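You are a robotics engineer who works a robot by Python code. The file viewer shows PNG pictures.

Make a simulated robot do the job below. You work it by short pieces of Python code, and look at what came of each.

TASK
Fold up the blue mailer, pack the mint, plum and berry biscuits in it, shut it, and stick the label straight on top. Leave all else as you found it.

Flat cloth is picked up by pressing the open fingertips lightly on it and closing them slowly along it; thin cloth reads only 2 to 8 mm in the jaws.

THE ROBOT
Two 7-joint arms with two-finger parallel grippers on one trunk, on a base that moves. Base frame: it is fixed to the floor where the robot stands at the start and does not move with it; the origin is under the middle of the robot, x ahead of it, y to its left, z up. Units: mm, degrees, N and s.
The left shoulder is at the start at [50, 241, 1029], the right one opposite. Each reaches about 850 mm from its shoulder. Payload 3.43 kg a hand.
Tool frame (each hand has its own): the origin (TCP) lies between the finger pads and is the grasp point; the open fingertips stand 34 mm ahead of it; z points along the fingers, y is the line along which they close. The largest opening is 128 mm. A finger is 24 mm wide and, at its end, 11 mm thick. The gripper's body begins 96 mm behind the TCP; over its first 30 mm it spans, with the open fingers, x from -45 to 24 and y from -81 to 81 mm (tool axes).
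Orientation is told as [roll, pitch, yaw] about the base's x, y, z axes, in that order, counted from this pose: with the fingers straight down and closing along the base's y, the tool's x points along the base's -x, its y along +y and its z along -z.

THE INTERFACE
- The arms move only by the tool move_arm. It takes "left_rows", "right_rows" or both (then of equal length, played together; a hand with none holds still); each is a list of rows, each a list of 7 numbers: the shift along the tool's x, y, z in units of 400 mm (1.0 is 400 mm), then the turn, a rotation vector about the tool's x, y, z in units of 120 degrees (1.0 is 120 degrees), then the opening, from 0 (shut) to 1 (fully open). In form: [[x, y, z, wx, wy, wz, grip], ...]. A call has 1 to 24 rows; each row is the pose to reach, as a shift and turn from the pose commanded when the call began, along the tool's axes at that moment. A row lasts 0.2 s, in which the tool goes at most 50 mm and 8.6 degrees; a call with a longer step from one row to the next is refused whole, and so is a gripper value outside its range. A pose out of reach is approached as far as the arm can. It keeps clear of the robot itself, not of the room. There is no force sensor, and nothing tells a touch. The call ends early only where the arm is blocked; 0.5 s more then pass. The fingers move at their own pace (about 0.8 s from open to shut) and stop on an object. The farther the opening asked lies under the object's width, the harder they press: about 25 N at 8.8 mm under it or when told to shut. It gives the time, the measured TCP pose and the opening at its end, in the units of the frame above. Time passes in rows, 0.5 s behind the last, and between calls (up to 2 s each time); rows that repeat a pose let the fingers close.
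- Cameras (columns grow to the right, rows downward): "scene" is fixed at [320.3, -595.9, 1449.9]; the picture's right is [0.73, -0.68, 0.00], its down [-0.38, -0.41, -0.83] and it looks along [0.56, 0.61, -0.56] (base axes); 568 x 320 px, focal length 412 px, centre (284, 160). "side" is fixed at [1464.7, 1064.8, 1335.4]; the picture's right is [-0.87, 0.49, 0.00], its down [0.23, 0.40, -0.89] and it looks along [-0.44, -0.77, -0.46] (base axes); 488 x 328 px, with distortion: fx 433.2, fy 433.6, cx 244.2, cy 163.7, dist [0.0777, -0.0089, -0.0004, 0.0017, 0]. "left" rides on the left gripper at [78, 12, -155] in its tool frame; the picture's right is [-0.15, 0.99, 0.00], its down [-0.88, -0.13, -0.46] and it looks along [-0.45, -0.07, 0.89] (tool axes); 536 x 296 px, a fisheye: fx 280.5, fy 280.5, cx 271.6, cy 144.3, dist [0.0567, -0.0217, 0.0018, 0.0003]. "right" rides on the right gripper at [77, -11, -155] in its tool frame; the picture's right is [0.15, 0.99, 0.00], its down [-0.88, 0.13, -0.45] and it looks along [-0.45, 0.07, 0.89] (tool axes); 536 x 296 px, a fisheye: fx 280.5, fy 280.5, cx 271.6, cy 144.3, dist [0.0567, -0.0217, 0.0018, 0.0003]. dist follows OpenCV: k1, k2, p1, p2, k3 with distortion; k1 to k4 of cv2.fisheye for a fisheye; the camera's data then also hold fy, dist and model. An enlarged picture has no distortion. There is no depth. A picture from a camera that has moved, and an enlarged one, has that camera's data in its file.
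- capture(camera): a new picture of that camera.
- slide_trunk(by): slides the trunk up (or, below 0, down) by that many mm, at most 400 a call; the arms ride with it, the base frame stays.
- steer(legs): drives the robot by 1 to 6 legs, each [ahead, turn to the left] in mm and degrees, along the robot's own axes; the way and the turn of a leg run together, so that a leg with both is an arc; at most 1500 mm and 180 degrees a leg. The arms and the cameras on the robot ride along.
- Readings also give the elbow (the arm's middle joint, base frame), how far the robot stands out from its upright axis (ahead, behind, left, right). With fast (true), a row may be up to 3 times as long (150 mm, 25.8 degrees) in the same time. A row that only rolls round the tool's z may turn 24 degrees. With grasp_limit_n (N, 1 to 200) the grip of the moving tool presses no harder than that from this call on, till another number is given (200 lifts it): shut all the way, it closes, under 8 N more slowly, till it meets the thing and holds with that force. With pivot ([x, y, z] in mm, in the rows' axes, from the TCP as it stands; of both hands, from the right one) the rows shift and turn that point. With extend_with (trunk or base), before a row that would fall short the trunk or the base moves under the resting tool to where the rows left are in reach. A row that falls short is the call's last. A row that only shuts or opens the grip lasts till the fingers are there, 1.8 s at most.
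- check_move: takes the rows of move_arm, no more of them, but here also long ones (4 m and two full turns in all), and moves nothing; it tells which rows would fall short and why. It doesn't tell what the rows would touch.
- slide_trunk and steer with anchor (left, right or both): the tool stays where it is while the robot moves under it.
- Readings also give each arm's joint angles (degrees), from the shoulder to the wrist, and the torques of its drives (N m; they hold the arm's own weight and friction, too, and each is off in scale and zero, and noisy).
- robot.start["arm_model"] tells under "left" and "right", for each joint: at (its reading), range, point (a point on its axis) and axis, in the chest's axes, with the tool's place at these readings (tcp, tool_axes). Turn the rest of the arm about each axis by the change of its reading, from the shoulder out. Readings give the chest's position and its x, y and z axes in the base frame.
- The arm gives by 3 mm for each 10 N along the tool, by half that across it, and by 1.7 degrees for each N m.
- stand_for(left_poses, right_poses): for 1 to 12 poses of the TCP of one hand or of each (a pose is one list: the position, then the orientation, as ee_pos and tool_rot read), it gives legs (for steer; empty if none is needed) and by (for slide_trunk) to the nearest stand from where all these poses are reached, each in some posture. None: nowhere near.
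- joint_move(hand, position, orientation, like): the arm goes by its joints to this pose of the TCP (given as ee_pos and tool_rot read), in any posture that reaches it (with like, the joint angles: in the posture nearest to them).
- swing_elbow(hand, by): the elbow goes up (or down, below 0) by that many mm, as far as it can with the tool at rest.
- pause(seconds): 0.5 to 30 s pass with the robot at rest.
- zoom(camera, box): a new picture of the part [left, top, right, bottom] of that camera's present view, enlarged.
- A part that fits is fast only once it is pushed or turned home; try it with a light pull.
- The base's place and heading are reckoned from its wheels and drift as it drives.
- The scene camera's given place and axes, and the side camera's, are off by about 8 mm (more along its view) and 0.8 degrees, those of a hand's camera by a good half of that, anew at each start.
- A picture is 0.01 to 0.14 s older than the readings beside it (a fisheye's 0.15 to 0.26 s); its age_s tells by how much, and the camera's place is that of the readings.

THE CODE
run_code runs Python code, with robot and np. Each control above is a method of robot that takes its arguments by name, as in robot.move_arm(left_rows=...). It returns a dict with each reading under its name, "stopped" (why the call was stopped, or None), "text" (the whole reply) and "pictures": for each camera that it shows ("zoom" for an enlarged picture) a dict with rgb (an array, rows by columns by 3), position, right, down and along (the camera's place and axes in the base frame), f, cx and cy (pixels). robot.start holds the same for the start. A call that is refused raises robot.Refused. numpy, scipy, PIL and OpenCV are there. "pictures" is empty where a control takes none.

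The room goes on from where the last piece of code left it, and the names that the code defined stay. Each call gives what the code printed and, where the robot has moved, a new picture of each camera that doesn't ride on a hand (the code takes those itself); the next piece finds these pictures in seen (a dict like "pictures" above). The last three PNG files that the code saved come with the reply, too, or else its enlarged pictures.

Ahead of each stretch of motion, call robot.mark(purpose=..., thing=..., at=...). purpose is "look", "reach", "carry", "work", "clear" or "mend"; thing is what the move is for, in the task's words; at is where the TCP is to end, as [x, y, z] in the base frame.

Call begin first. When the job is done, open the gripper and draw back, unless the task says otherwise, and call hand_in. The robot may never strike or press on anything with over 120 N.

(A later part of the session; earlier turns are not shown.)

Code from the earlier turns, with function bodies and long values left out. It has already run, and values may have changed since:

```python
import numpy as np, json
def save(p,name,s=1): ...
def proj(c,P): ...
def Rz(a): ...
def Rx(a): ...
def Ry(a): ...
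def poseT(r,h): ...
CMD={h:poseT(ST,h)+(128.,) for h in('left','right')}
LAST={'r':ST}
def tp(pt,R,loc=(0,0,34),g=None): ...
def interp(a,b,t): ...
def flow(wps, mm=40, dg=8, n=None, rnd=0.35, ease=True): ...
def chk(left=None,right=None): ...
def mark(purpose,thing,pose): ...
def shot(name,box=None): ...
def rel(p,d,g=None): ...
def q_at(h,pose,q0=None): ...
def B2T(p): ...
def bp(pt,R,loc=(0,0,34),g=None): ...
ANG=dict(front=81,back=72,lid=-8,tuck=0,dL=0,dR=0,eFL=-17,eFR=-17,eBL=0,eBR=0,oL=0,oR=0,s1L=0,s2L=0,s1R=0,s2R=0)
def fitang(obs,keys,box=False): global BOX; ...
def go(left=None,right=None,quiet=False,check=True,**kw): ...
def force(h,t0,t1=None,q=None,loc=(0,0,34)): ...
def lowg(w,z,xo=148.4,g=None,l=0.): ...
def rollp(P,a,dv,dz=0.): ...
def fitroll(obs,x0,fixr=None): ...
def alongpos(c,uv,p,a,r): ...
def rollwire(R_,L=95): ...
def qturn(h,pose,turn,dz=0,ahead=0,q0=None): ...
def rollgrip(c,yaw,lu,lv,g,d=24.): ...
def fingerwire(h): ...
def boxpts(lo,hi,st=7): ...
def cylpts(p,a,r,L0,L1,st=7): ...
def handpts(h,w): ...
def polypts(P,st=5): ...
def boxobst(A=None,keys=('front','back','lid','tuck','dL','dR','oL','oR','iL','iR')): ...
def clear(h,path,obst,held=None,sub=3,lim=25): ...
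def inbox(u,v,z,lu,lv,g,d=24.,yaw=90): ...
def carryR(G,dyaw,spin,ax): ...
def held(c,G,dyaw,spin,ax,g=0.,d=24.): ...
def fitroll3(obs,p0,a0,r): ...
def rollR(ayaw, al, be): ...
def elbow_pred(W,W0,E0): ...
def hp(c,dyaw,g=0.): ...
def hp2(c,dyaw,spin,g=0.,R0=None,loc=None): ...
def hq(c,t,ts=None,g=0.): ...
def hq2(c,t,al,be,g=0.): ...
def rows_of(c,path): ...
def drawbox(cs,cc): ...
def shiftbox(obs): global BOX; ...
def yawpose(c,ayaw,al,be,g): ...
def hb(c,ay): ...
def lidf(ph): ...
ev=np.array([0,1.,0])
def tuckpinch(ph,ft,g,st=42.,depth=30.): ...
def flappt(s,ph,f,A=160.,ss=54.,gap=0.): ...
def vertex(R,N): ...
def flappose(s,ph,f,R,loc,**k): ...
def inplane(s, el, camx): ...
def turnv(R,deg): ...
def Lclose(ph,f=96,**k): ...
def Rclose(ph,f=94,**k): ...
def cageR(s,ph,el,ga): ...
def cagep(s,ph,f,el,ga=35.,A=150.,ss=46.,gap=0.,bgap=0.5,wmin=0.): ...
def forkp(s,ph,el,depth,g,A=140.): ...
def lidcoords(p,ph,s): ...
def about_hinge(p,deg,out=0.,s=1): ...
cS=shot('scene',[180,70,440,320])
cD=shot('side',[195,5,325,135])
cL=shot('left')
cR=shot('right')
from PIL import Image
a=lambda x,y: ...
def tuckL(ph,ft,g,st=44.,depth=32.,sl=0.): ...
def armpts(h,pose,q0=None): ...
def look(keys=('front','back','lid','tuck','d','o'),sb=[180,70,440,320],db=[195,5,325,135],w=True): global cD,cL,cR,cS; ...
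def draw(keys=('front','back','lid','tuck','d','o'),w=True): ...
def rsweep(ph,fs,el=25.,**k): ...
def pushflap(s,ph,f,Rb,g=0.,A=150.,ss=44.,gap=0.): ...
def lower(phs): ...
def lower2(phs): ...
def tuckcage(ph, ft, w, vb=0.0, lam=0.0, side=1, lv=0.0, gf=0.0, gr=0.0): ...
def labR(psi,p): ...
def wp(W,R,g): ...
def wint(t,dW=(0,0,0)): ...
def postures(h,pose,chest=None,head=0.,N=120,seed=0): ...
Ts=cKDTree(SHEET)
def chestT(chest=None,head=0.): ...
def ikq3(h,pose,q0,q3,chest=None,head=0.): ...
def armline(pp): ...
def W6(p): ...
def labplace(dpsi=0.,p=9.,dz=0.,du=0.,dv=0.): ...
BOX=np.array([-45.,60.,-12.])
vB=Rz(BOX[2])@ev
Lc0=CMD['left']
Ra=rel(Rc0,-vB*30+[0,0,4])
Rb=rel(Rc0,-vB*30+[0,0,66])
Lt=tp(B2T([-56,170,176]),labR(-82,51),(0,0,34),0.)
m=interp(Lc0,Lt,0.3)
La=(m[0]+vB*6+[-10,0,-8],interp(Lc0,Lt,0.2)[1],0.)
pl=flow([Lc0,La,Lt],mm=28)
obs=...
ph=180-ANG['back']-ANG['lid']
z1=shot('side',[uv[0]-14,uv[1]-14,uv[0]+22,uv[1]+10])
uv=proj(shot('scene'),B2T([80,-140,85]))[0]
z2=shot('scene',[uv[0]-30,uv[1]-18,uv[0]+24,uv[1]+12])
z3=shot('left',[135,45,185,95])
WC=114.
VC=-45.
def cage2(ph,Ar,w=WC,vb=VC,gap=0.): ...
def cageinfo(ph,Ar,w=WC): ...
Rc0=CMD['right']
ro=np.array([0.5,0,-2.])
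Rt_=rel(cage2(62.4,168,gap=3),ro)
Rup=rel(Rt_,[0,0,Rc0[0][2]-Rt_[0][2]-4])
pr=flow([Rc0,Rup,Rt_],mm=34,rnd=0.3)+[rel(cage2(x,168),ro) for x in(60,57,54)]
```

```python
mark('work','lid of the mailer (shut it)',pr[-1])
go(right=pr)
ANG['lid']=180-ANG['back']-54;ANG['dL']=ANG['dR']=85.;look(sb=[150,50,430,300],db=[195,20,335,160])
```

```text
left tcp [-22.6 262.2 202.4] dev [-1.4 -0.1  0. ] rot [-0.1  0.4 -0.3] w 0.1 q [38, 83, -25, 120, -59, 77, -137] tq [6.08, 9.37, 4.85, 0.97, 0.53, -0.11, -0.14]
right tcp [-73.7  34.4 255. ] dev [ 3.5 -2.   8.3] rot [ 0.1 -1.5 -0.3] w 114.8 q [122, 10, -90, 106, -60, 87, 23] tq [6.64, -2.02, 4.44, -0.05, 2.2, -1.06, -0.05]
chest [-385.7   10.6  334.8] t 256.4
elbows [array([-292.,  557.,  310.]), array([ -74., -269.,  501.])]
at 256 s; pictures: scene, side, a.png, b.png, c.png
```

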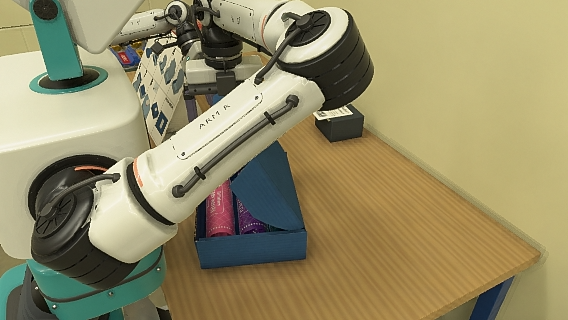

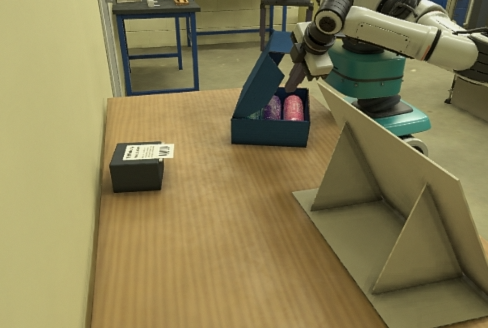

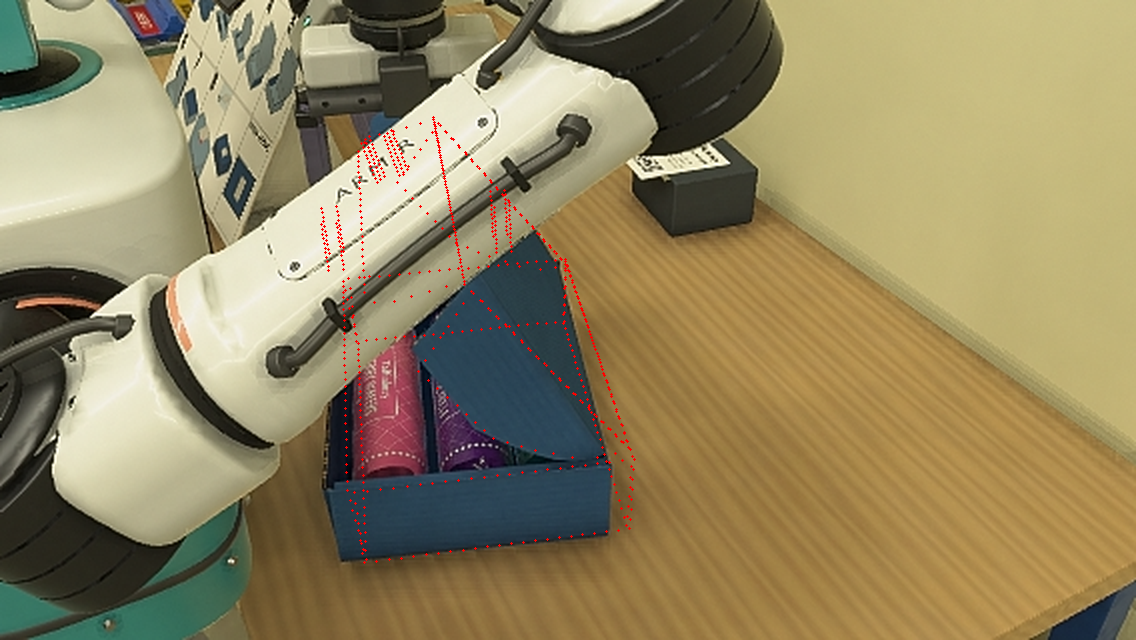

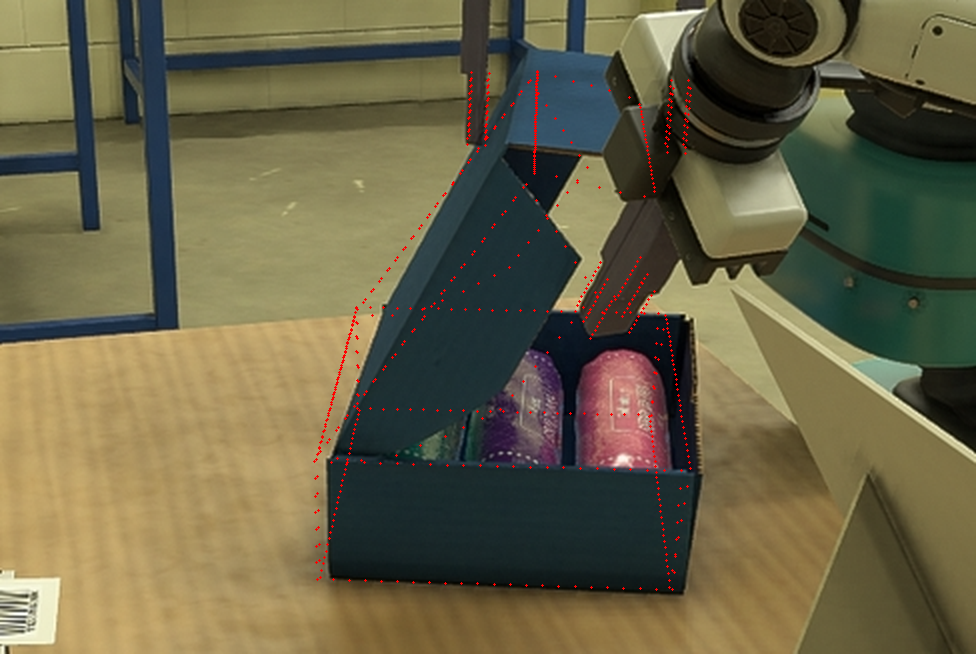

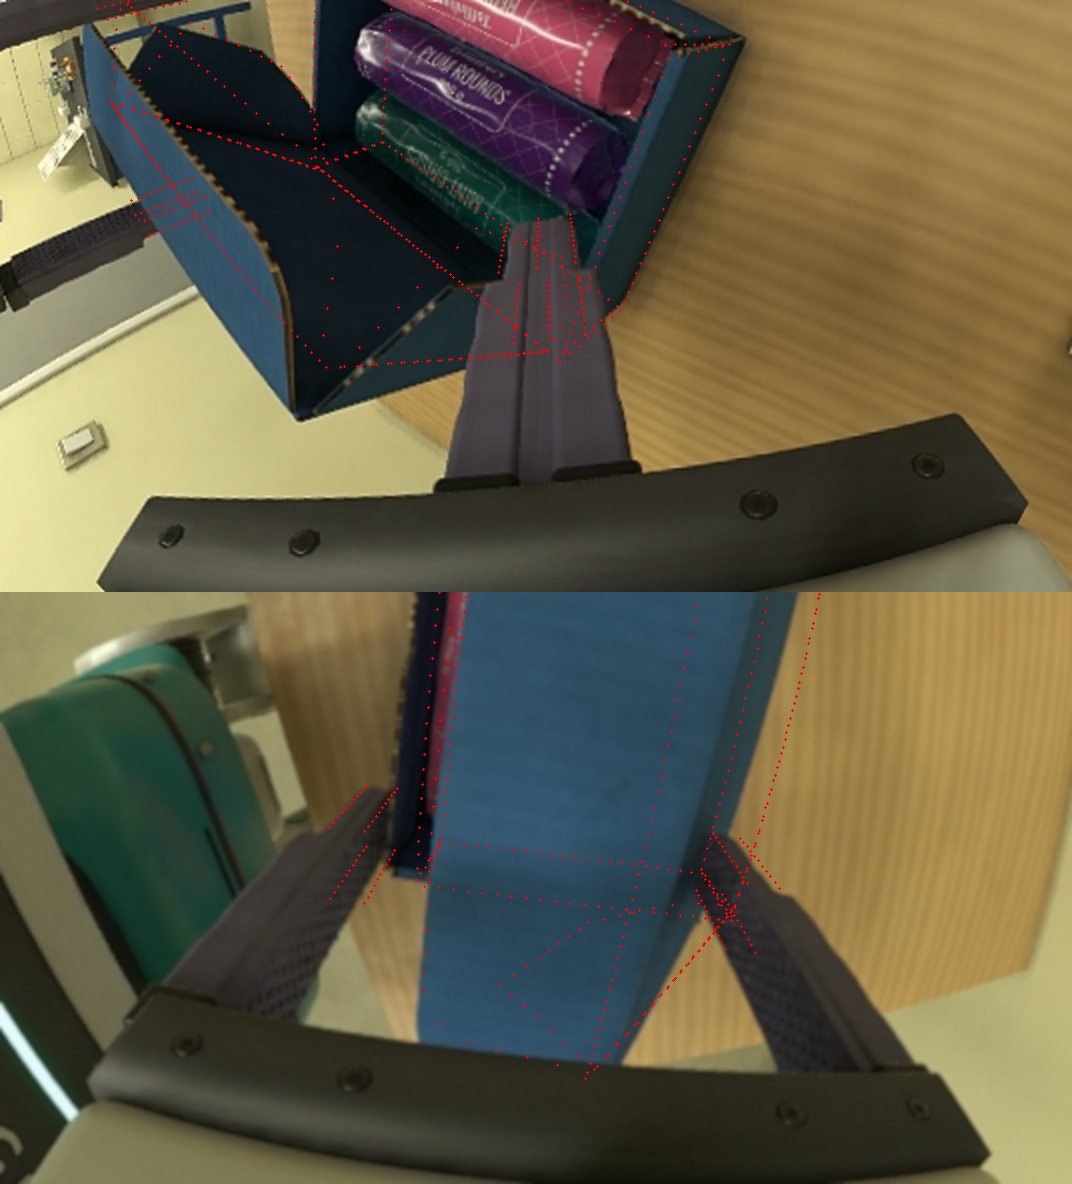

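```python
obs=[(cD,a(331,577),'floor',2),(cD,a(686,592),'floor',3),(cD,a(704,475),'front',2),(cD,a(384,305),'back',1),(cD,a(504,146),'lid',2),(cD,a(527,49),'lid',1),(cD,a(692,316),'front',1),
(cS,a(341,560),'floor',0),(cS,a(609,533),'floor',1),(cS,a(611,463),'back',1),(cS,a(560,262),'back',2),(cS,a(415,345),'dR',6),(cS,a(478,422),'dR',5),
(cL,a(158,26),'dR',6),(cL,a(263,51),'dR',5),(cL,a(455,285),'dL',6),(cD,a(580,258),'dL',6),(cL,a(299,417),'lid',2),(cL,a(745,39),'floor',3)]
fitang(obs,['lid','dL','dR','back','front'],box=True);ph=180-ANG['back']-ANG['lid'];print(ph)
print(lidcoords(poseT(LAST['r'],'right')+(114.8,),ph,-1))
def cage3(ph,f,lam,w,yaw=40.,out=20.,A=150.,gap=0.,bgap=0.5):
    # right hand from above: front finger on the right flap, rear fingertip on the lid
    H,a_,n_=lidf(ph)
    R=Ry(-lam)@Rz(yaw)@Rx(out)@np.column_stack([ev,np.cross([0,0,-1.],ev),[0,0,-1.]]);yF=R[:,1]*np.sign(R[:,1]@n_)
    V=np.array([R[:,0]*x+yF*y for x in(-11.3,11.3) for y in(0.5,10.5)])
    def F(ss):
        P,N=flappt(-1,ph,f,A,ss,gap);Fp=P-V[np.argmin(V@N)]+R[:,2]*0.7
        return Fp,max((Fp-yF*w+R[:,0]*x-yF*y-H)@n_ for x in(-11.3,11.3) for y in(0.5,10.5))+1.5+bgap
    from scipy.optimize import brentq
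    ss=brentq(lambda s:F(s)[1],5,120);return bp(F(ss)[0]-yF*w/2,R,(0,0,34),float(w)),ss
for x,lam in((62,-22),(55,-17),(48,-11),(41,-5),(33,0)):
  for yaw in(30,):
    p,ss=cage3(x,94,lam,76,yaw=yaw);print(x,lam,round(ss),lidcoords(p,x,-1),q_at('right',p)[0],end=' ')
    clear('right',[p,p],boxobst({'lid':180-ANG['back']-x,'dR':94},keys=('tuck','oR','iR','front')),sub=1)
draw()
```

```text
{'lid': 29.2, 'dL': 78.9, 'dR': 83.5, 'back': 88.9, 'front': 85.0} [-30.3  69.8 -20.4] [ 1.4  0.8 -1.5  1.1 -0.1 -1.3 -1.2  2.2  0.4 -0.2  0.4 -0.7  0.1  1.4
  1.3  0.2 -2.5  0.6 -0.4 -1.7 -1.3  1.  -1.5  1.3 -1.1  3.3  3.   1.2
  1.1  3.5 -2.9  0.8  0.1  1.7 -0.1  0.9 -2.  -0.2]
61.92707077360849
[(159, -9, -89), (164, 1, -89), (215, 103, -85), (220, 113, -85)]
62 -22 40 [(85, -8, -36), (92, -2, -31), (143, 40, 7), (150, 46, 13)] [ 96.  44. -87. 105. -50.  82. -36.] clearance {}
55 -17 38 [(83, -8, -36), (91, -2, -30), (143, 39, 8), (150, 44, 13)] [ 96.  45. -87. 111. -56.  79. -32.] clearance {}
48 -11 38 [(83, -8, -36), (90, -2, -30), (143, 38, 8), (150, 43, 13)] [ 97.  45. -86. 118. -62.  77. -27.] clearance {}
41 -5 37 [(82, -7, -36), (90, -2, -30), (143, 37, 8), (150, 43, 13)] [ 97.  45. -87. 124. -69.  75. -21.] clearance {}
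33 0 33 [(80, -7, -36), (88, -2, -30), (143, 34, 8), (151, 39, 13)] [ 97.  45. -88. 129. -76.  73. -16.] clearance {}
at 256 s; pictures: a.png, b.png, c.png
```

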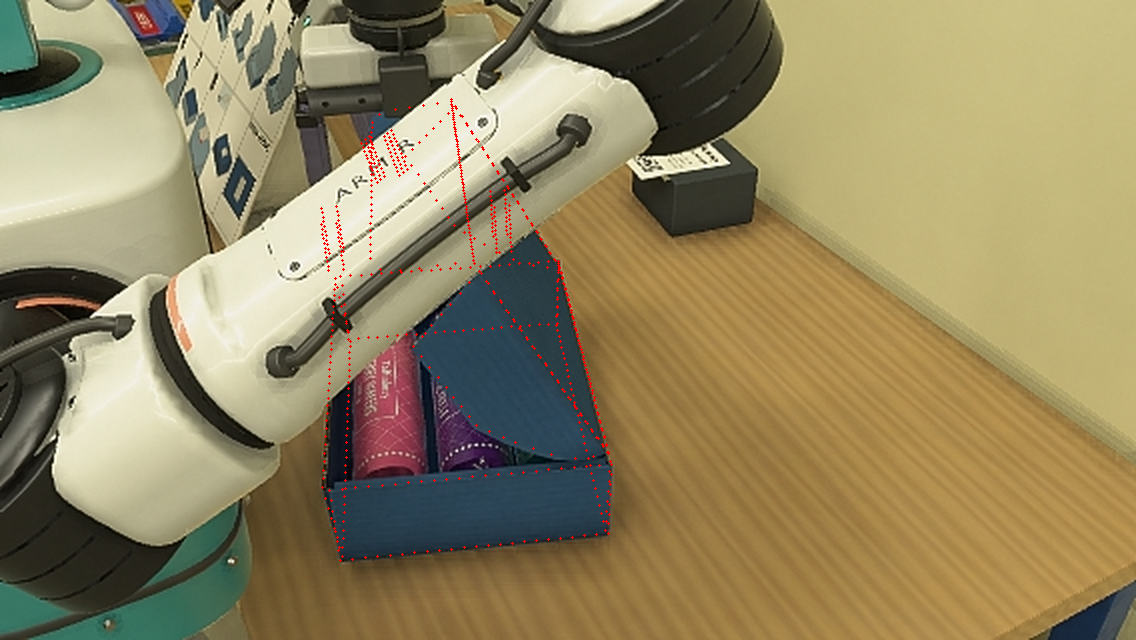

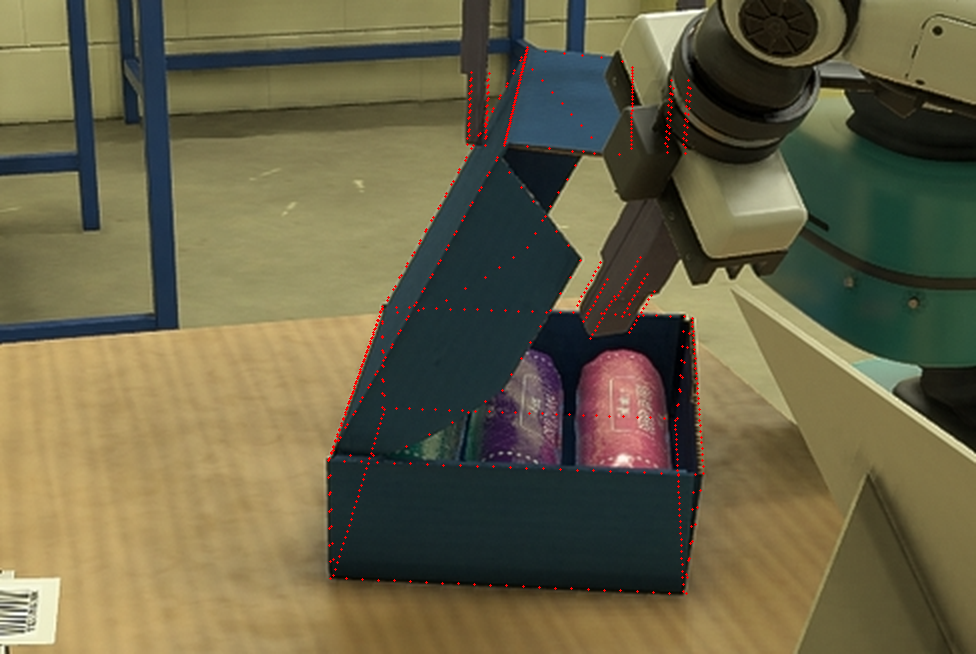

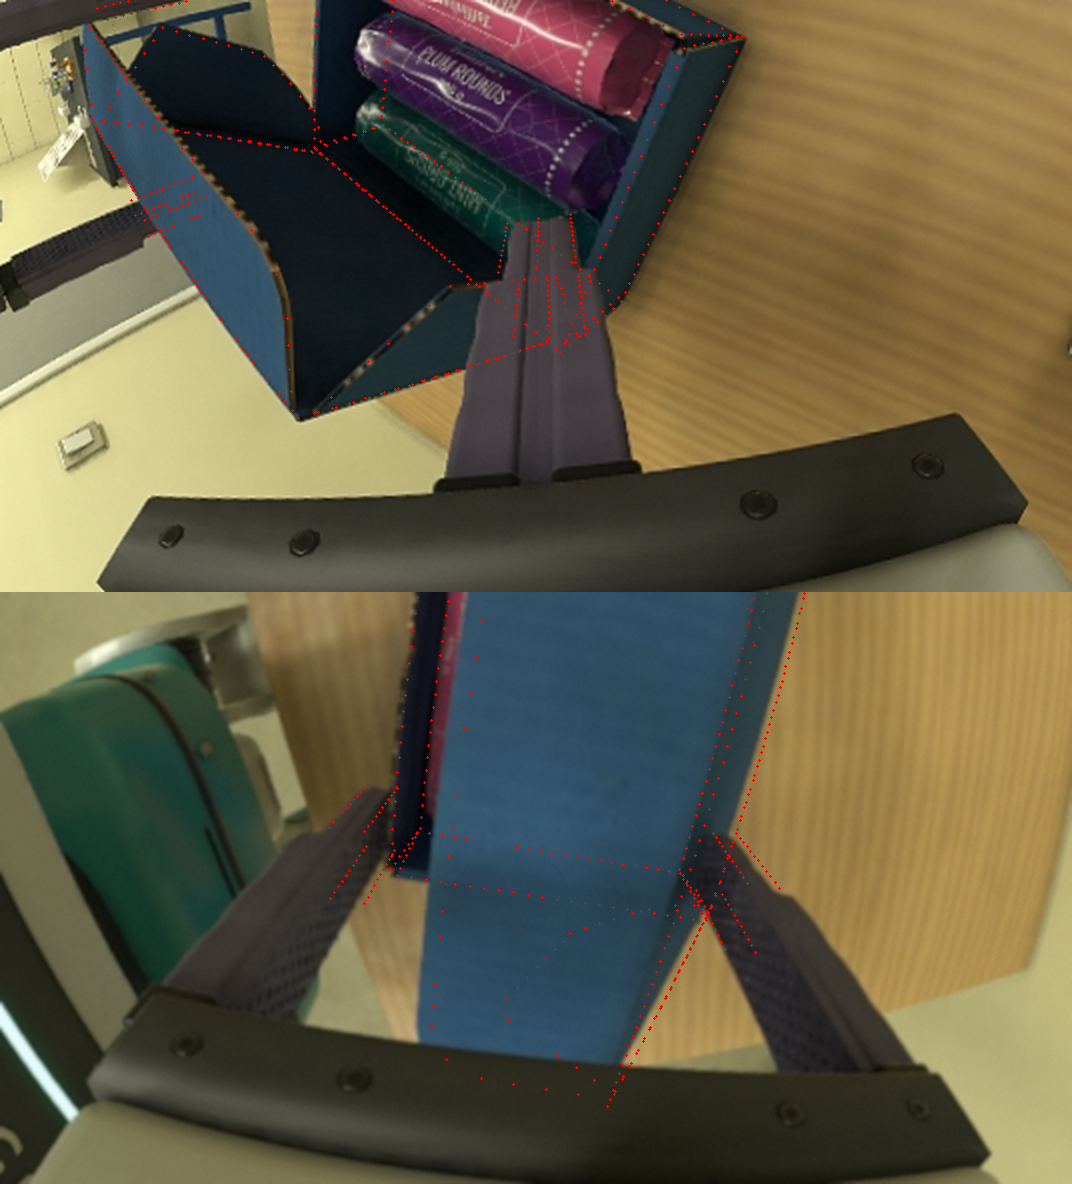

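```python
vB=Rz(BOX[2])@ev;uB=Rz(BOX[2])@np.array([1.,0,0])
Rc0=CMD['right'];Lc0=CMD['left'];ro=np.array([0.5,1.,-2.5]);lo=np.array([1.,-1.,-1.]);W3=82.;A3=163.
lamf=lambda x:np.interp(x,[31,41,48,55,62],[1,-5,-11,-17,-22])
c3=lambda x,f,**k:rel(cage3(x,f,lamf(x),W3,yaw=30,A=A3,**k)[0],ro)
Rd=c3(62,95,bgap=3.);Rcx=rel(Rd,-vB*26+[0,0,8]+uB*3)
Ra=rel(Rc0,uB*10+[0,0,20]);m=interp(Ra,Rcx,0.55);Rb=(m[0]-vB*42+[0,0,14],m[1],92.)
pr=flow([Rc0,Ra,Rb,Rcx,Rd],mm=30)
RbL=Rz(BOX[2]).T@Lc0[1]
pf=lambda x,f,**k:rel(pushflap(1,x,f,RbL,A=152,ss=46,**k),lo)
Lb=pf(62,80,gap=12);Ld=pf(62,95)
pl=flow([Lc0,Lb,Ld],mm=30,n=len(pr))
ob=boxobst(keys=('lid','tuck','dR','dL','oR','oL','front'))
for p,l in zip(pr,pl):
    print(lidcoords(p,ph,-1)[1:3],round(p[2]),lidcoords(l,ph,1)[1],end=' ');clear('right',[p,p],ob,sub=1)
clear('left',pl,ob)
xs=[60,55,49,43,37,33]
Rl=[c3(x,94.5) for x in xs];Ll=[pf(x,94.5) for x in xs]
for x,l in zip(xs,Ll):
    q,pp=armpts('left',l);print(q,pp[3].round(),Ts.query(armline(pp))[0].min().round(),end=' ');clear('left',[l,l],boxobst({'lid':180-ANG['back']-x},keys=('lid','tuck','oL','iL','front')),sub=1)
chk(left=pl+Ll,right=pr+Rl)
```

```text
[(167, -3, -89), (220, 97, -85)] 114 (159, 86, 30) clearance {('fingers', 'lid'): (3.8, 1.0), ('fingers', 'tuck'): (20.3, 0.0)}
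[(163, -9, -70), (219, 83, -60)] 109 (157, 77, 30) clearance {('fingers', 'lid'): (9.2, 1.0), ('fingers', 'tuck'): (5.6, 0.0)}
[(156, -11, -50), (214, 73, -34)] 103 (155, 69, 31) clearance {('fingers', 'lid'): (10.4, 0.0), ('fingers', 'tuck'): (0.7, 0.0)}
[(149, -12, -29), (208, 64, -8)] 98 (154, 60, 32) clearance {('fingers', 'lid'): (11.4, 1.0), ('fingers', 'tuck'): (0.5, 0.0), ('fingers', 'dR'): (21.9, 0.0)}
[(140, -13, -12), (198, 54, 15)] 92 (152, 51, 32) clearance {('fingers', 'lid'): (11.9, 1.0), ('fingers', 'tuck'): (13.5, 1.0), ('fingers', 'dR'): (13.6, 1.0)}
[(127, -12, -8), (185, 46, 25)] 88 (150, 43, 29) clearance {('fingers', 'lid'): (11.4, 0.0), ('fingers', 'dR'): (9.9, 0.0)}
[(113, -11, -9), (169, 40, 29)] 84 (150, 43, 21) clearance {('fingers', 'lid'): (10.0, 0.0), ('fingers', 'dR'): (11.3, 0.0)}
[(101, -6, -25), (156, 39, 16)] 82 (150, 45, 12) clearance {('fingers', 'lid'): (6.0, 0.0), ('fingers', 'dR'): (2.2, 0.0)}
[(99, -4, -35), (154, 42, 6)] 82 (150, 46, 9) clearance {('fingers', 'lid'): (3.4, 0.0), ('fingers', 'tuck'): (24.9, 1.0), ('fingers', 'dR'): (0.6, 0.0)}
clearance {('fingers', 'dL'): (0.5, 8.0)}
[  56.   72.  -39.  117.  -66.   81. -129.] [-236.  542.  288.] 132.0 clearance {}
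[  50.   74.  -35.  119.  -66.   79. -130.] [-250.  546.  286.] 130.0 clearance {}
[  43.   76.  -31.  121.  -66.   77. -132.] [-264.  550.  285.] 125.0 clearance {}
[  37.   78.  -27.  123.  -66.   75. -134.] [-276.  553.  287.] 125.0 clearance {}
[  31.   80.  -25.  124.  -67.   72. -136.] [-287.  555.  291.] 116.0 clearance {}
[  27.   81.  -24.  124.  -67.   69. -137.] [-292.  556.  293.] 107.0 clearance {}
15 rows: every row is in reach
at 256 s; pictures: scene, side
```

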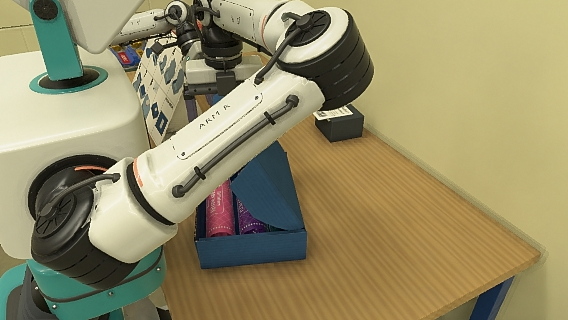

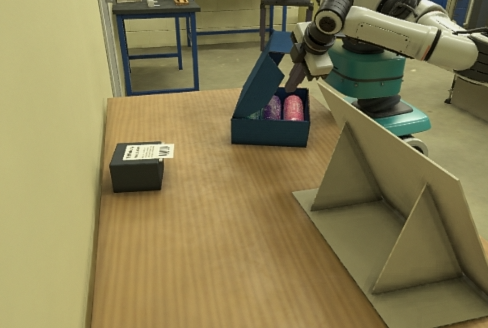

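```python
Ra=rel(Rc0,uB*9+[0,0,16])
Rmid=Rz(BOX[2])@Rz(10)@Rx(8)@Rz(BOX[2]).T@Rc0[1]
Rb=(Ra[0]-vB*112+uB*3,Rmid,112.)
Rcx=rel(Rd,-vB*28+[0,0,6]+uB*2)
pr=flow([Rc0,Ra,Rb,Rcx,Rd],mm=34,rnd=0.3);pl=flow([Lc0,Lb,Ld],mm=30,n=len(pr))
for p in pr:
    print(lidcoords(p,ph,-1)[1:3],round(p[2]),end=' ');clear('right',[p,p],ob,sub=1)
clear('right',pr[1:-2],ob,sub=6)
chk(left=pl,right=pr)
```

```text
[(166, -4, -86), (220, 97, -81)] 114 clearance {('fingers', 'lid'): (3.9, 0.0), ('fingers', 'tuck'): (19.6, 0.0)}
[(167, -6, -59), (220, 94, -49)] 113 clearance {('fingers', 'lid'): (5.7, 1.0), ('fingers', 'tuck'): (16.7, 0.0)}
[(167, -6, -32), (220, 93, -17)] 113 clearance {('fingers', 'lid'): (5.3, 1.0), ('fingers', 'tuck'): (17.7, 1.0), ('fingers', 'dR'): (21.5, 1.0)}
[(165, -6, -6), (218, 90, 15)] 111 clearance {('fingers', 'lid'): (5.7, 1.0), ('fingers', 'dR'): (6.9, 0.0)}
[(152, -6, 3), (207, 80, 31)] 106 clearance {('fingers', 'lid'): (5.0, 1.0), ('fingers', 'dR'): (5.5, 0.0)}
[(138, -6, 0), (195, 69, 33)] 99 clearance {('fingers', 'lid'): (5.3, 0.0), ('fingers', 'dR'): (6.0, 0.0)}
[(124, -6, -3), (181, 57, 33)] 93 clearance {('fingers', 'lid'): (5.5, 1.0), ('fingers', 'dR'): (6.8, 0.0)}
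[(111, -7, -7), (168, 46, 33)] 86 clearance {('fingers', 'lid'): (6.9, 0.0), ('fingers', 'dR'): (7.7, 0.0)}
[(101, -6, -23), (155, 40, 18)] 82 clearance {('fingers', 'lid'): (5.4, 0.0), ('fingers', 'dR'): (4.1, 1.0)}
[(99, -4, -35), (154, 42, 6)] 82 clearance {('fingers', 'lid'): (3.4, 0.0), ('fingers', 'tuck'): (24.9, 1.0), ('fingers', 'dR'): (0.6, 0.0)}
clearance {('fingers', 'lid'): (4.7, 3.5), ('fingers', 'tuck'): (16.0, 0.3), ('fingers', 'dR'): (5.5, 3.0)}
10 rows: every row is in reach
at 256 s; pictures: scene, side
```

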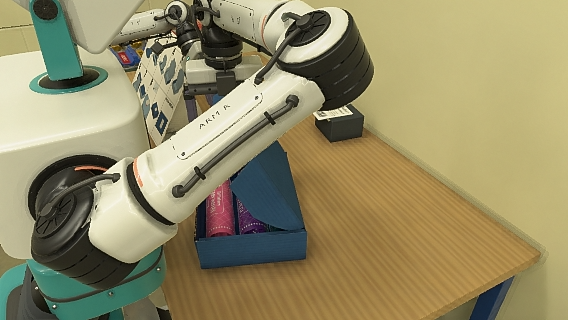

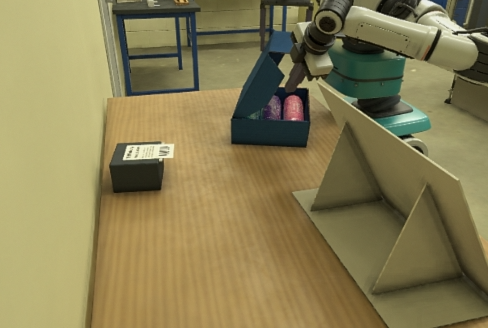

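```python
Ra=rel(Rc0,uB*12+[0,0,17])
Rb=(Ra[0]-vB*112+uB*7,Rmid,114.)
Rcx=rel(Rd,-vB*28+[0,0,8]+uB*5)
pr=flow([Rc0,Ra,Rb,Rcx,Rd],mm=34,rnd=0.3);pl=flow([Lc0,Lb,Ld],mm=30,n=len(pr))
clear('right',pr[1:-2],ob,sub=6)
mark('mend','dust flaps of the lid (push both in again)',Rd)
go(left=pl,right=pr)
ANG['dL']=ANG['dR']=95.;look(sb=[150,50,430,300],db=[195,20,335,160])
```

```text
clearance {('fingers', 'lid'): (10.2, 0.0), ('fingers', 'tuck'): (11.9, 0.5), ('fingers', 'dR'): (11.7, 5.2)}
left tcp [ 11.9 228.9 215.1] dev [-1.1  1.6 -0.2] rot [-0.1  0.4 -0.4] w 0.1 q [49, 68, -29, 116, -69, 86, -127] tq [7.97, 5.87, 4.6, 1.57, 0.94, -0.35, -0.18]
right tcp [-29.  -70.1 210.4] dev [ 1.3 -1.   2.2] rot [0.3 0.4 0.3] w 82.9 q [95, 43, -85, 104, -50, 84, -35] tq [11.88, -1.57, 7.25, -0.45, 0.42, -0.99, 0.17]
chest [-385.7   11.   337.4] t 258.9
elbows [array([-229.,  533.,  269.]), array([ -97., -428.,  359.])]
at 259 s; pictures: scene, side, a.png, b.png, c.png
```

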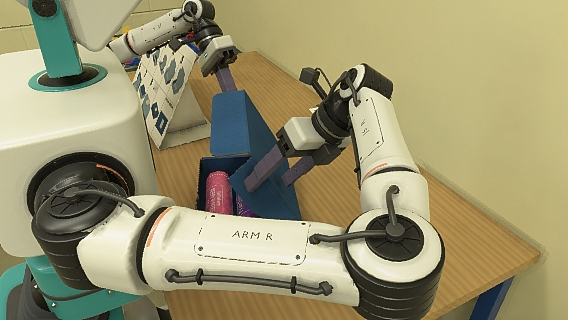

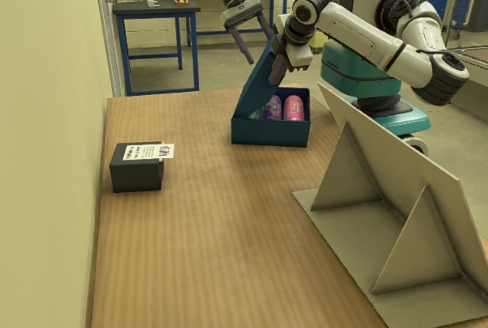

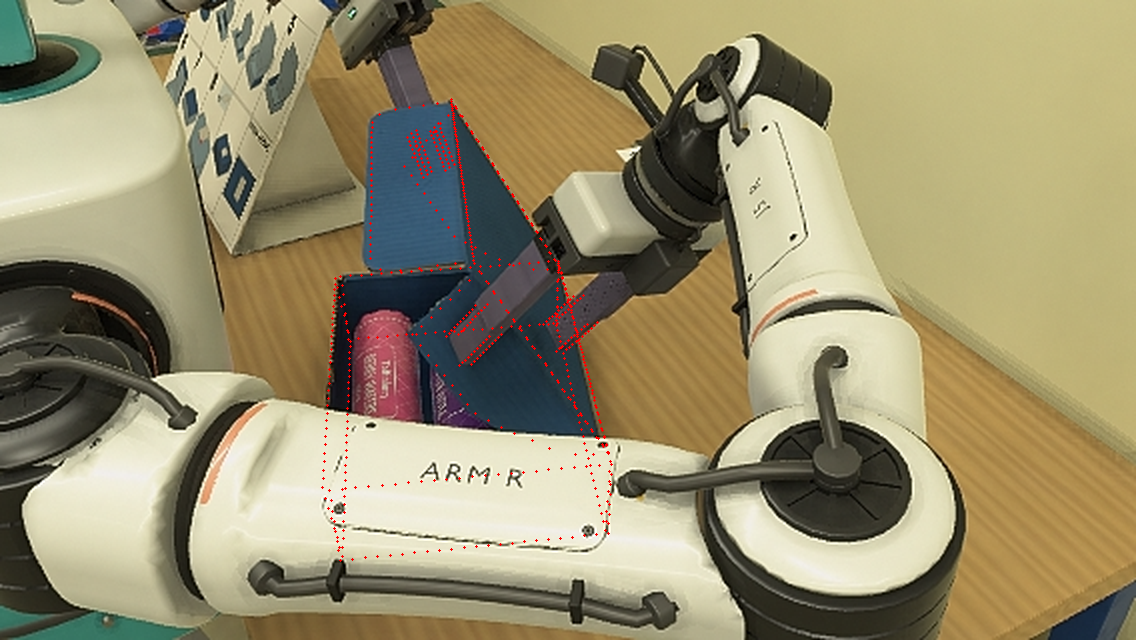

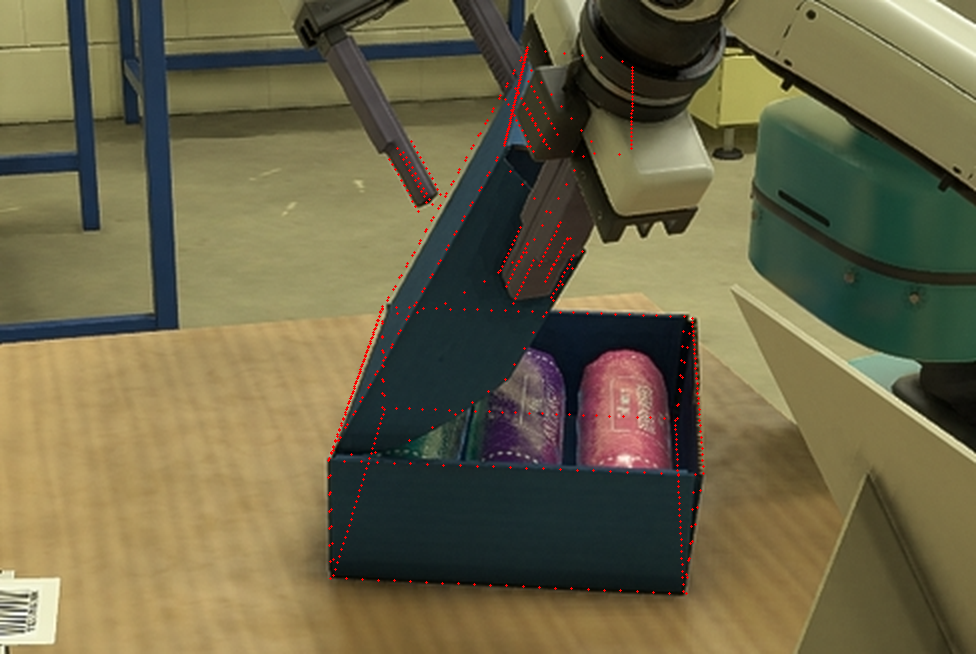

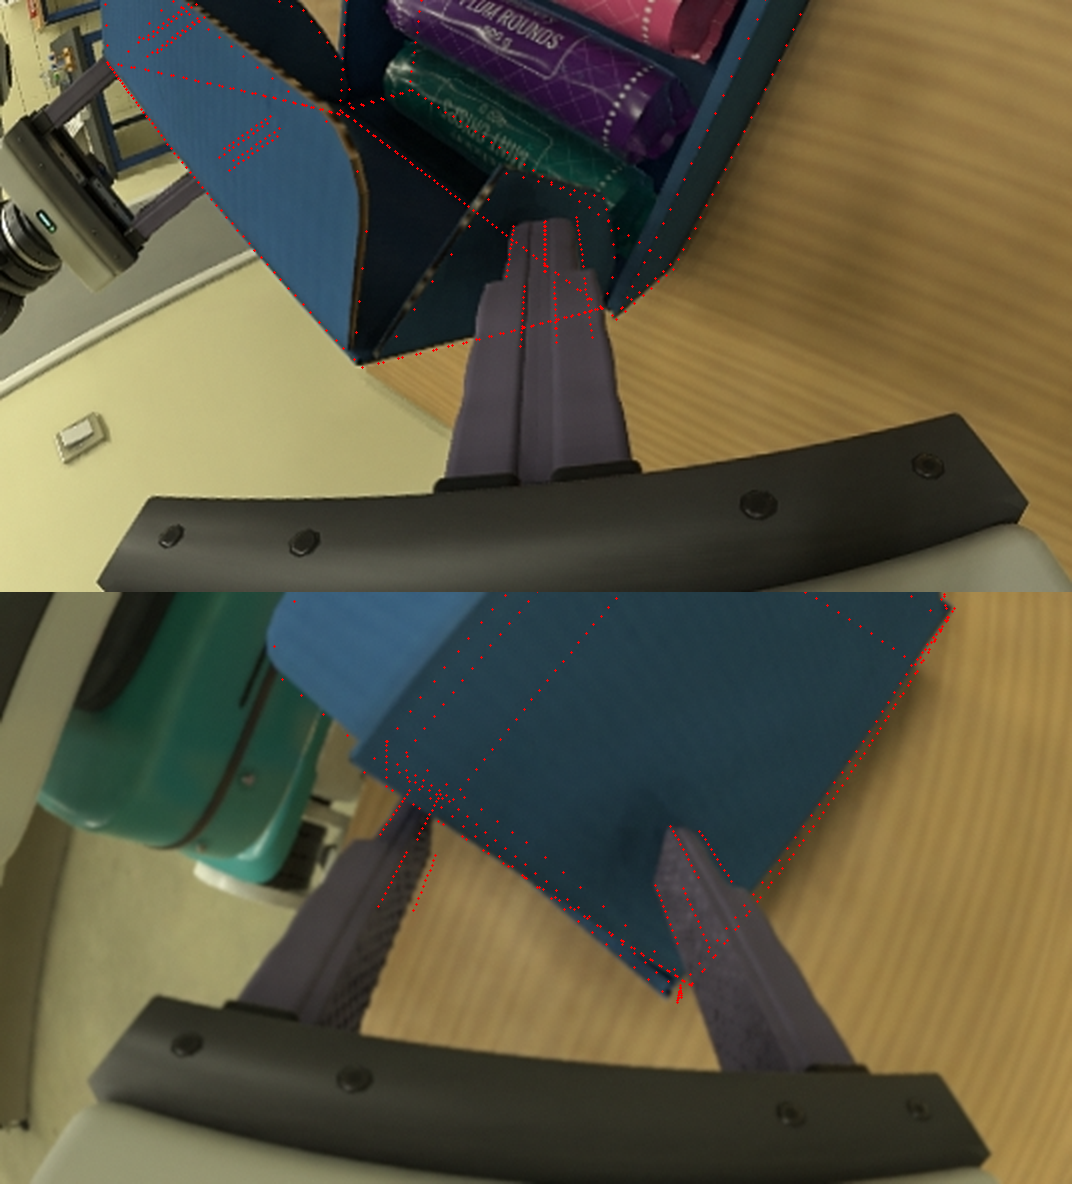

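```python
xs=[59,54,48,42,36,32,31]
Rl=[c3(x,94.5,bgap=-1.) for x in xs];Ll=[pf(x,94.5) for x in xs]
mark('work','lid of the mailer (lower it, flaps inside)',Rl[-1])
go(left=Ll,right=Rl)
ANG['lid']=180-ANG['back']-31;look(sb=[150,70,410,300],db=[200,30,335,160])
```

```text
left tcp [-27.1 243.1 142.6] dev [-1.4  0.6  1.5] rot [-0.2  0.3 -0.2] w 0.1 q [29, 83, -28, 124, -66, 67, -139] tq [5.89, 8.63, 3.55, 1.89, 0.59, -0.03, -0.11]
right tcp [-79.3 -52.  162.1] dev [ 0.7 -0.6  5.1] rot [0.2 0.2 0.2] w 82.9 q [101, 43, -91, 131, -76, 71, -13] tq [8.78, -0.37, 5.86, -1.16, -0.02, -0.47, 0.18]
chest [-386.6   11.1  337.4] t 260.8
elbows [array([-293.,  557.,  303.]), array([ -99., -429.,  382.])]
at 261 s; pictures: scene, side, a.png, b.png, c.png
```

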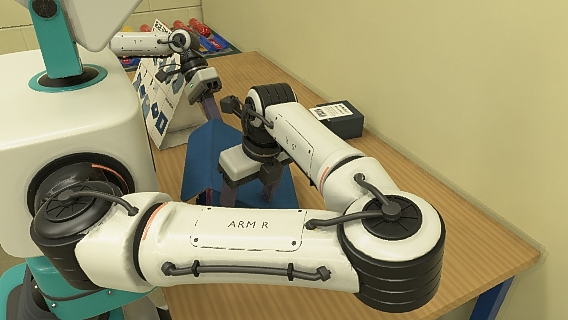

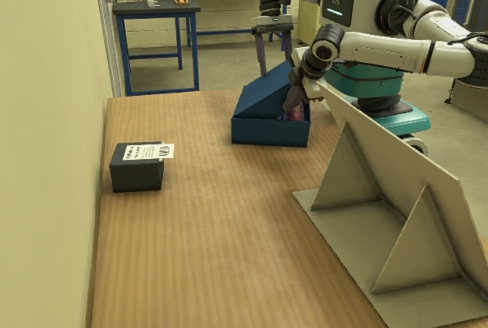

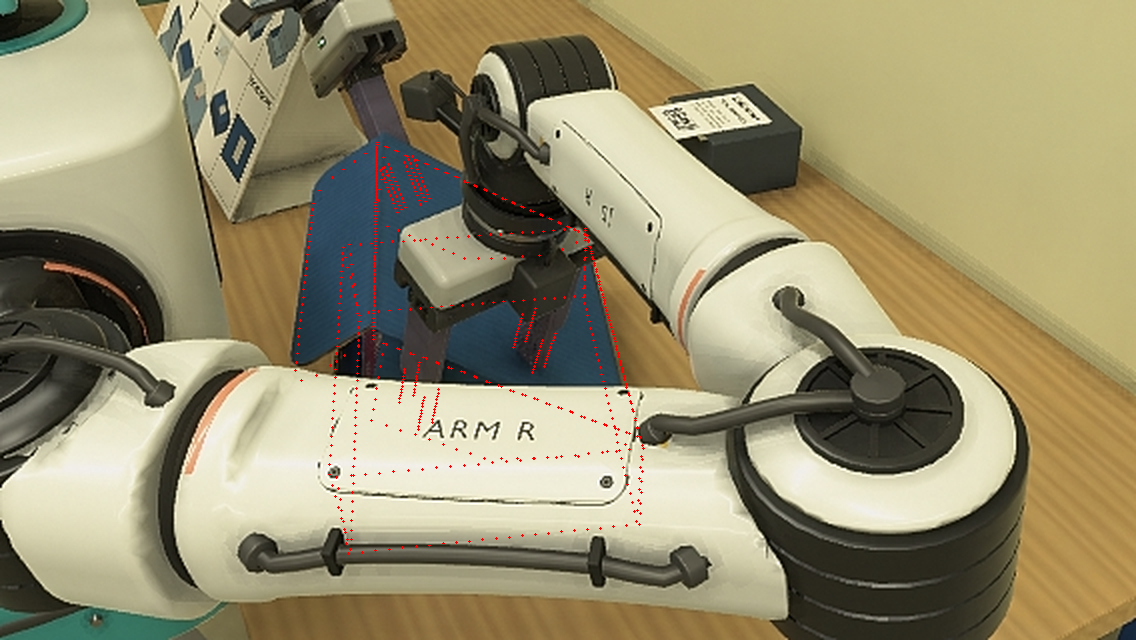

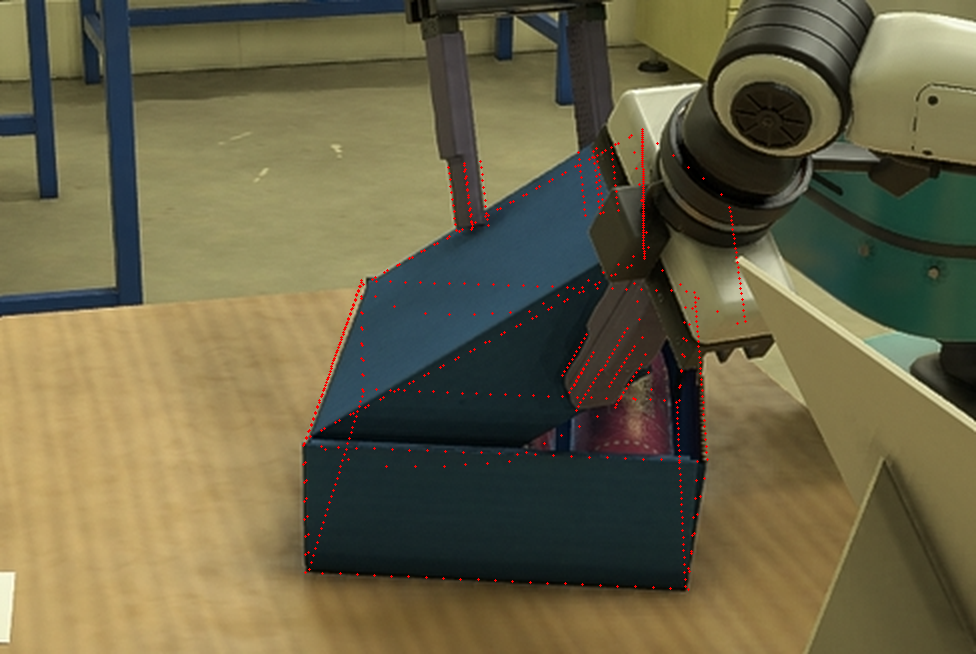

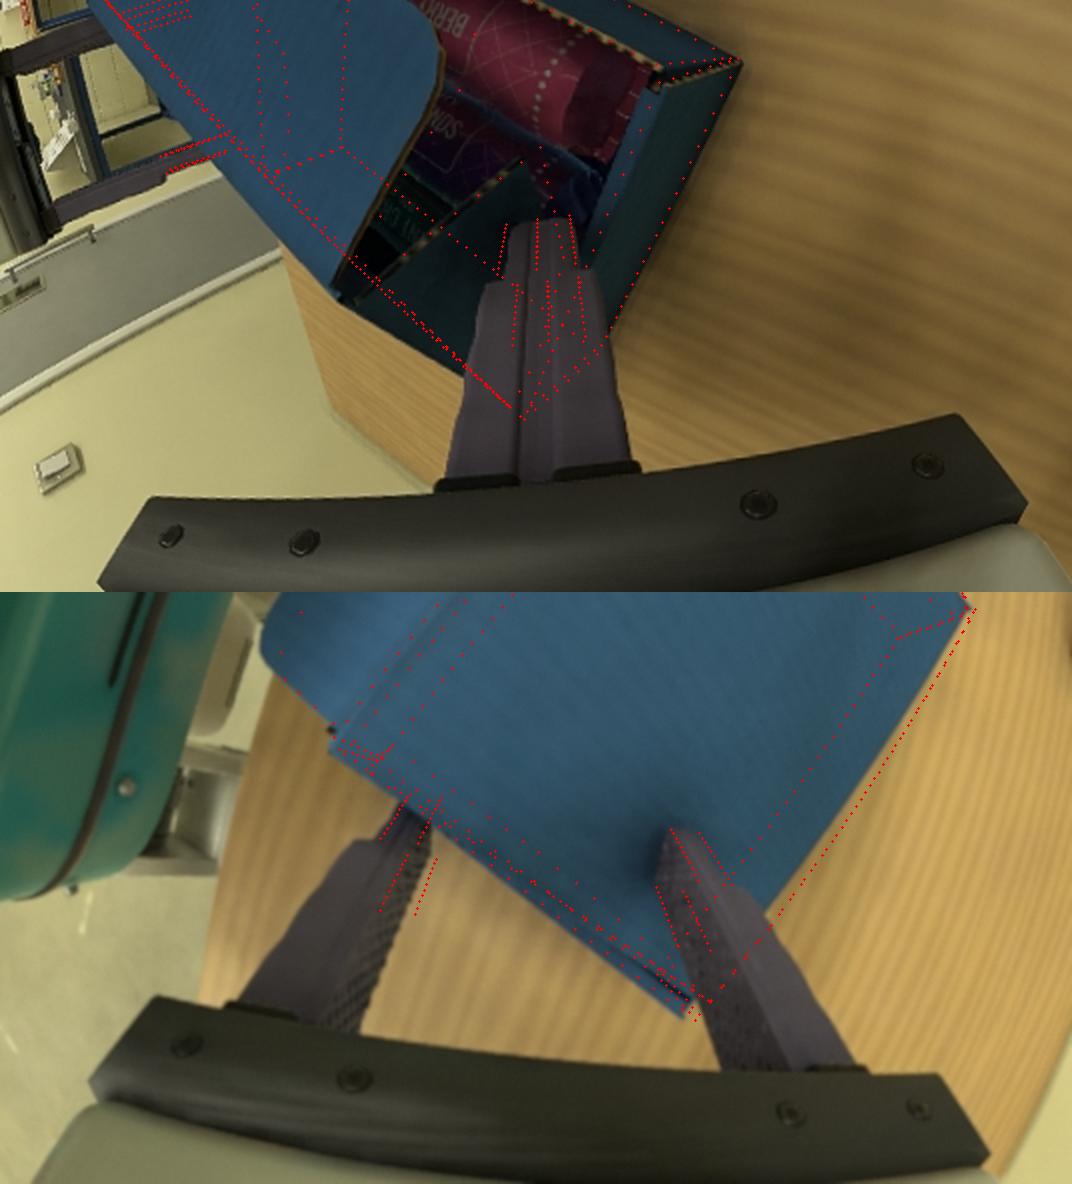

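```python
obs=[(cD,a(307,572),'floor',2),(cD,a(688,588),'floor',3),(cD,a(707,462),'front',2),(cD,a(366,280),'back',1),(cS,a(383,134),'lid',2),(cS,a(313,190),'tuck',5),(cS,a(294,358),'tuck',2),
(cL,a(523,157),'dL',6),(cL,a(333,292),'lid',2),(cL,a(742,63),'floor',3),(cL,a(656,76),'front',2),(cR,a(329,160),'lid',1),(cR,a(968,15),'back',2),(cL,a(441,75),'tuck',5),(cR,a(263,58),'tuck',2)]
fitang(obs,['lid','dL','tuck','front'],box=True);ph=180-ANG['back']-ANG['lid'];print(ph)
print(lidcoords(poseT(LAST['r'],'right')+(82.9,),ph,-1))
def cage4(ph,Ar,vr,yaw,out,w,lam=0.):
    H,a_,n_=lidf(ph);R=Ry(-lam)@Rz(yaw)@Rx(out)@np.column_stack([ev,np.cross([0,0,-1.],ev),[0,0,-1.]]);yF=R[:,1]*np.sign(R[:,1]@n_)
    Pr=H+a_*Ar+ev*vr;d=max((R[:,0]*x-yF*y)@n_ for x in(-11.3,11.3) for y in(0.5,10.5))
    return bp(Pr-n_*(1.5+d)+R[:,2]*0.7+yF*w/2,R,(0,0,34),float(w))
vB=Rz(BOX[2])@ev;uB=Rz(BOX[2])@np.array([1.,0,0]);ro=np.array([-0.5,0.5,-4.])
Rc0=CMD['right'];Lc0=CMD['left']
wps=[Rc0]+[rel(cage4(*x),ro) for x in[(31.5,118,-103,31,18,114),(30.5,168,-106,26,11,114),(30,168,-72,6,3,114),(30,158,-52,0,0,114)]]
pr=flow(wps,mm=26,rnd=0.3)
for p in pr:
    print(lidcoords(rel(p,-ro),31,-1)[1:3],round(p[2]),end=' ');clear('right',[rel(p,-ro)]*2,boxobst({'lid':180-ANG['back']-31,'dR':88},keys=('tuck','dR','oR','front')),sub=1)
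pl=flow([Lc0,rel(Lc0,-Lc0[1][:,2]*52)],mm=20)
chk(left=pl,right=pr)
```

```text
{'lid': 57.1, 'dL': 94.2, 'tuck': 67.7, 'front': 87.3} [-34.7  69.4 -21.6] [  2.6  -1.6  -0.4   0.9  -2.2  -1.8   4.    0.4  -1.1  -0.9   7.3  -9.3
   1.4   7.4  -0.3   0.5   1.5   0.5  -2.2  -1.8  -0.6  -3.1   0.6  -0.6
   1.2   4.6  -0.4 -13.2   1.   -5.7]
33.964825567472204
[(83, -7, -43), (91, -2, -37), (149, 39, 6), (157, 44, 12)]
[(100, -4, -35), (167, 37, 12)] 93 clearance {('fingers', 'dR'): (2.3, 1.0)}
[(115, -2, -33), (196, 46, 23)] 109 clearance {('fingers', 'dR'): (19.7, 1.0)}
[(135, -1, -31), (221, 50, 24)] 114 clearance {('fingers', 'tuck'): (19.0, 0.0), ('fingers', 'dR'): (20.8, 0.0)}
[(157, 0, -30), (244, 52, 22)] 114 clearance {('fingers', 'dR'): (19.4, 0.0)}
[(167, 1, -38), (258, 55, 3)] 114 clearance {}
[(167, 1, -49), (262, 58, -21)] 114 clearance {('fingers', 'tuck'): (24.4, 0.0)}
[(167, 2, -61), (264, 60, -46)] 114 clearance {}
[(161, 2, -77), (258, 61, -73)] 114 clearance {('fingers', 'tuck'): (22.0, 1.0)}
[(158, 2, -83), (255, 61, -83)] 114 clearance {('fingers', 'tuck'): (19.3, 0.0)}
9 rows: every row is in reach
at 261 s; pictures: scene, side
```

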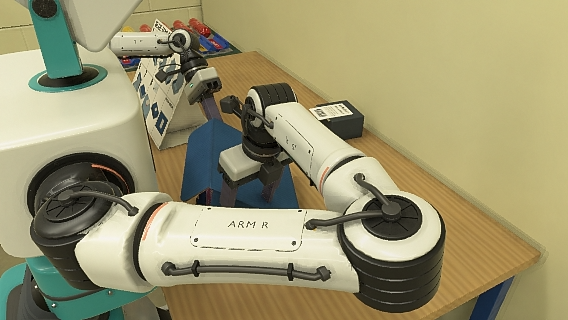

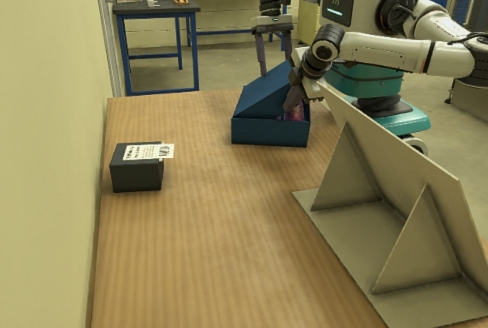

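```python
mark('reach','tuck of the lid',pr[-1])
go(left=pl,right=pr)
ANG['lid']=180-ANG['back']-30;ANG['dL']=ANG['dR']=88.;look(sb=[150,70,410,300],db=[200,30,335,160])
```

```text
left tcp [-23.3 285.6 181.5] dev [ 6.9 10.7 -0.1] rot [ 0.7 -0.7  0.9] w 0.1 q [31, 91, -24, 120, -56, 71, -145] tq [5.13, 5.79, 4.09, 15.0, 7.03, 1.08, -0.13]
right tcp [-145.1   43.3  191.4] dev [-10.9  -9.9   3.8] rot [-1.5  2.   3.3] w 116.7 q [118, 5, -92, 116, -62, 80, 36] tq [10.66, 4.84, 5.93, -12.61, -7.48, -3.82, 1.62]
chest [-386.1   11.   332.4] t 262.9
elbows [array([-317.,  563.,  341.]), array([ -61., -238.,  476.])]
at 263 s; pictures: scene, side, a.png, b.png, c.png
```

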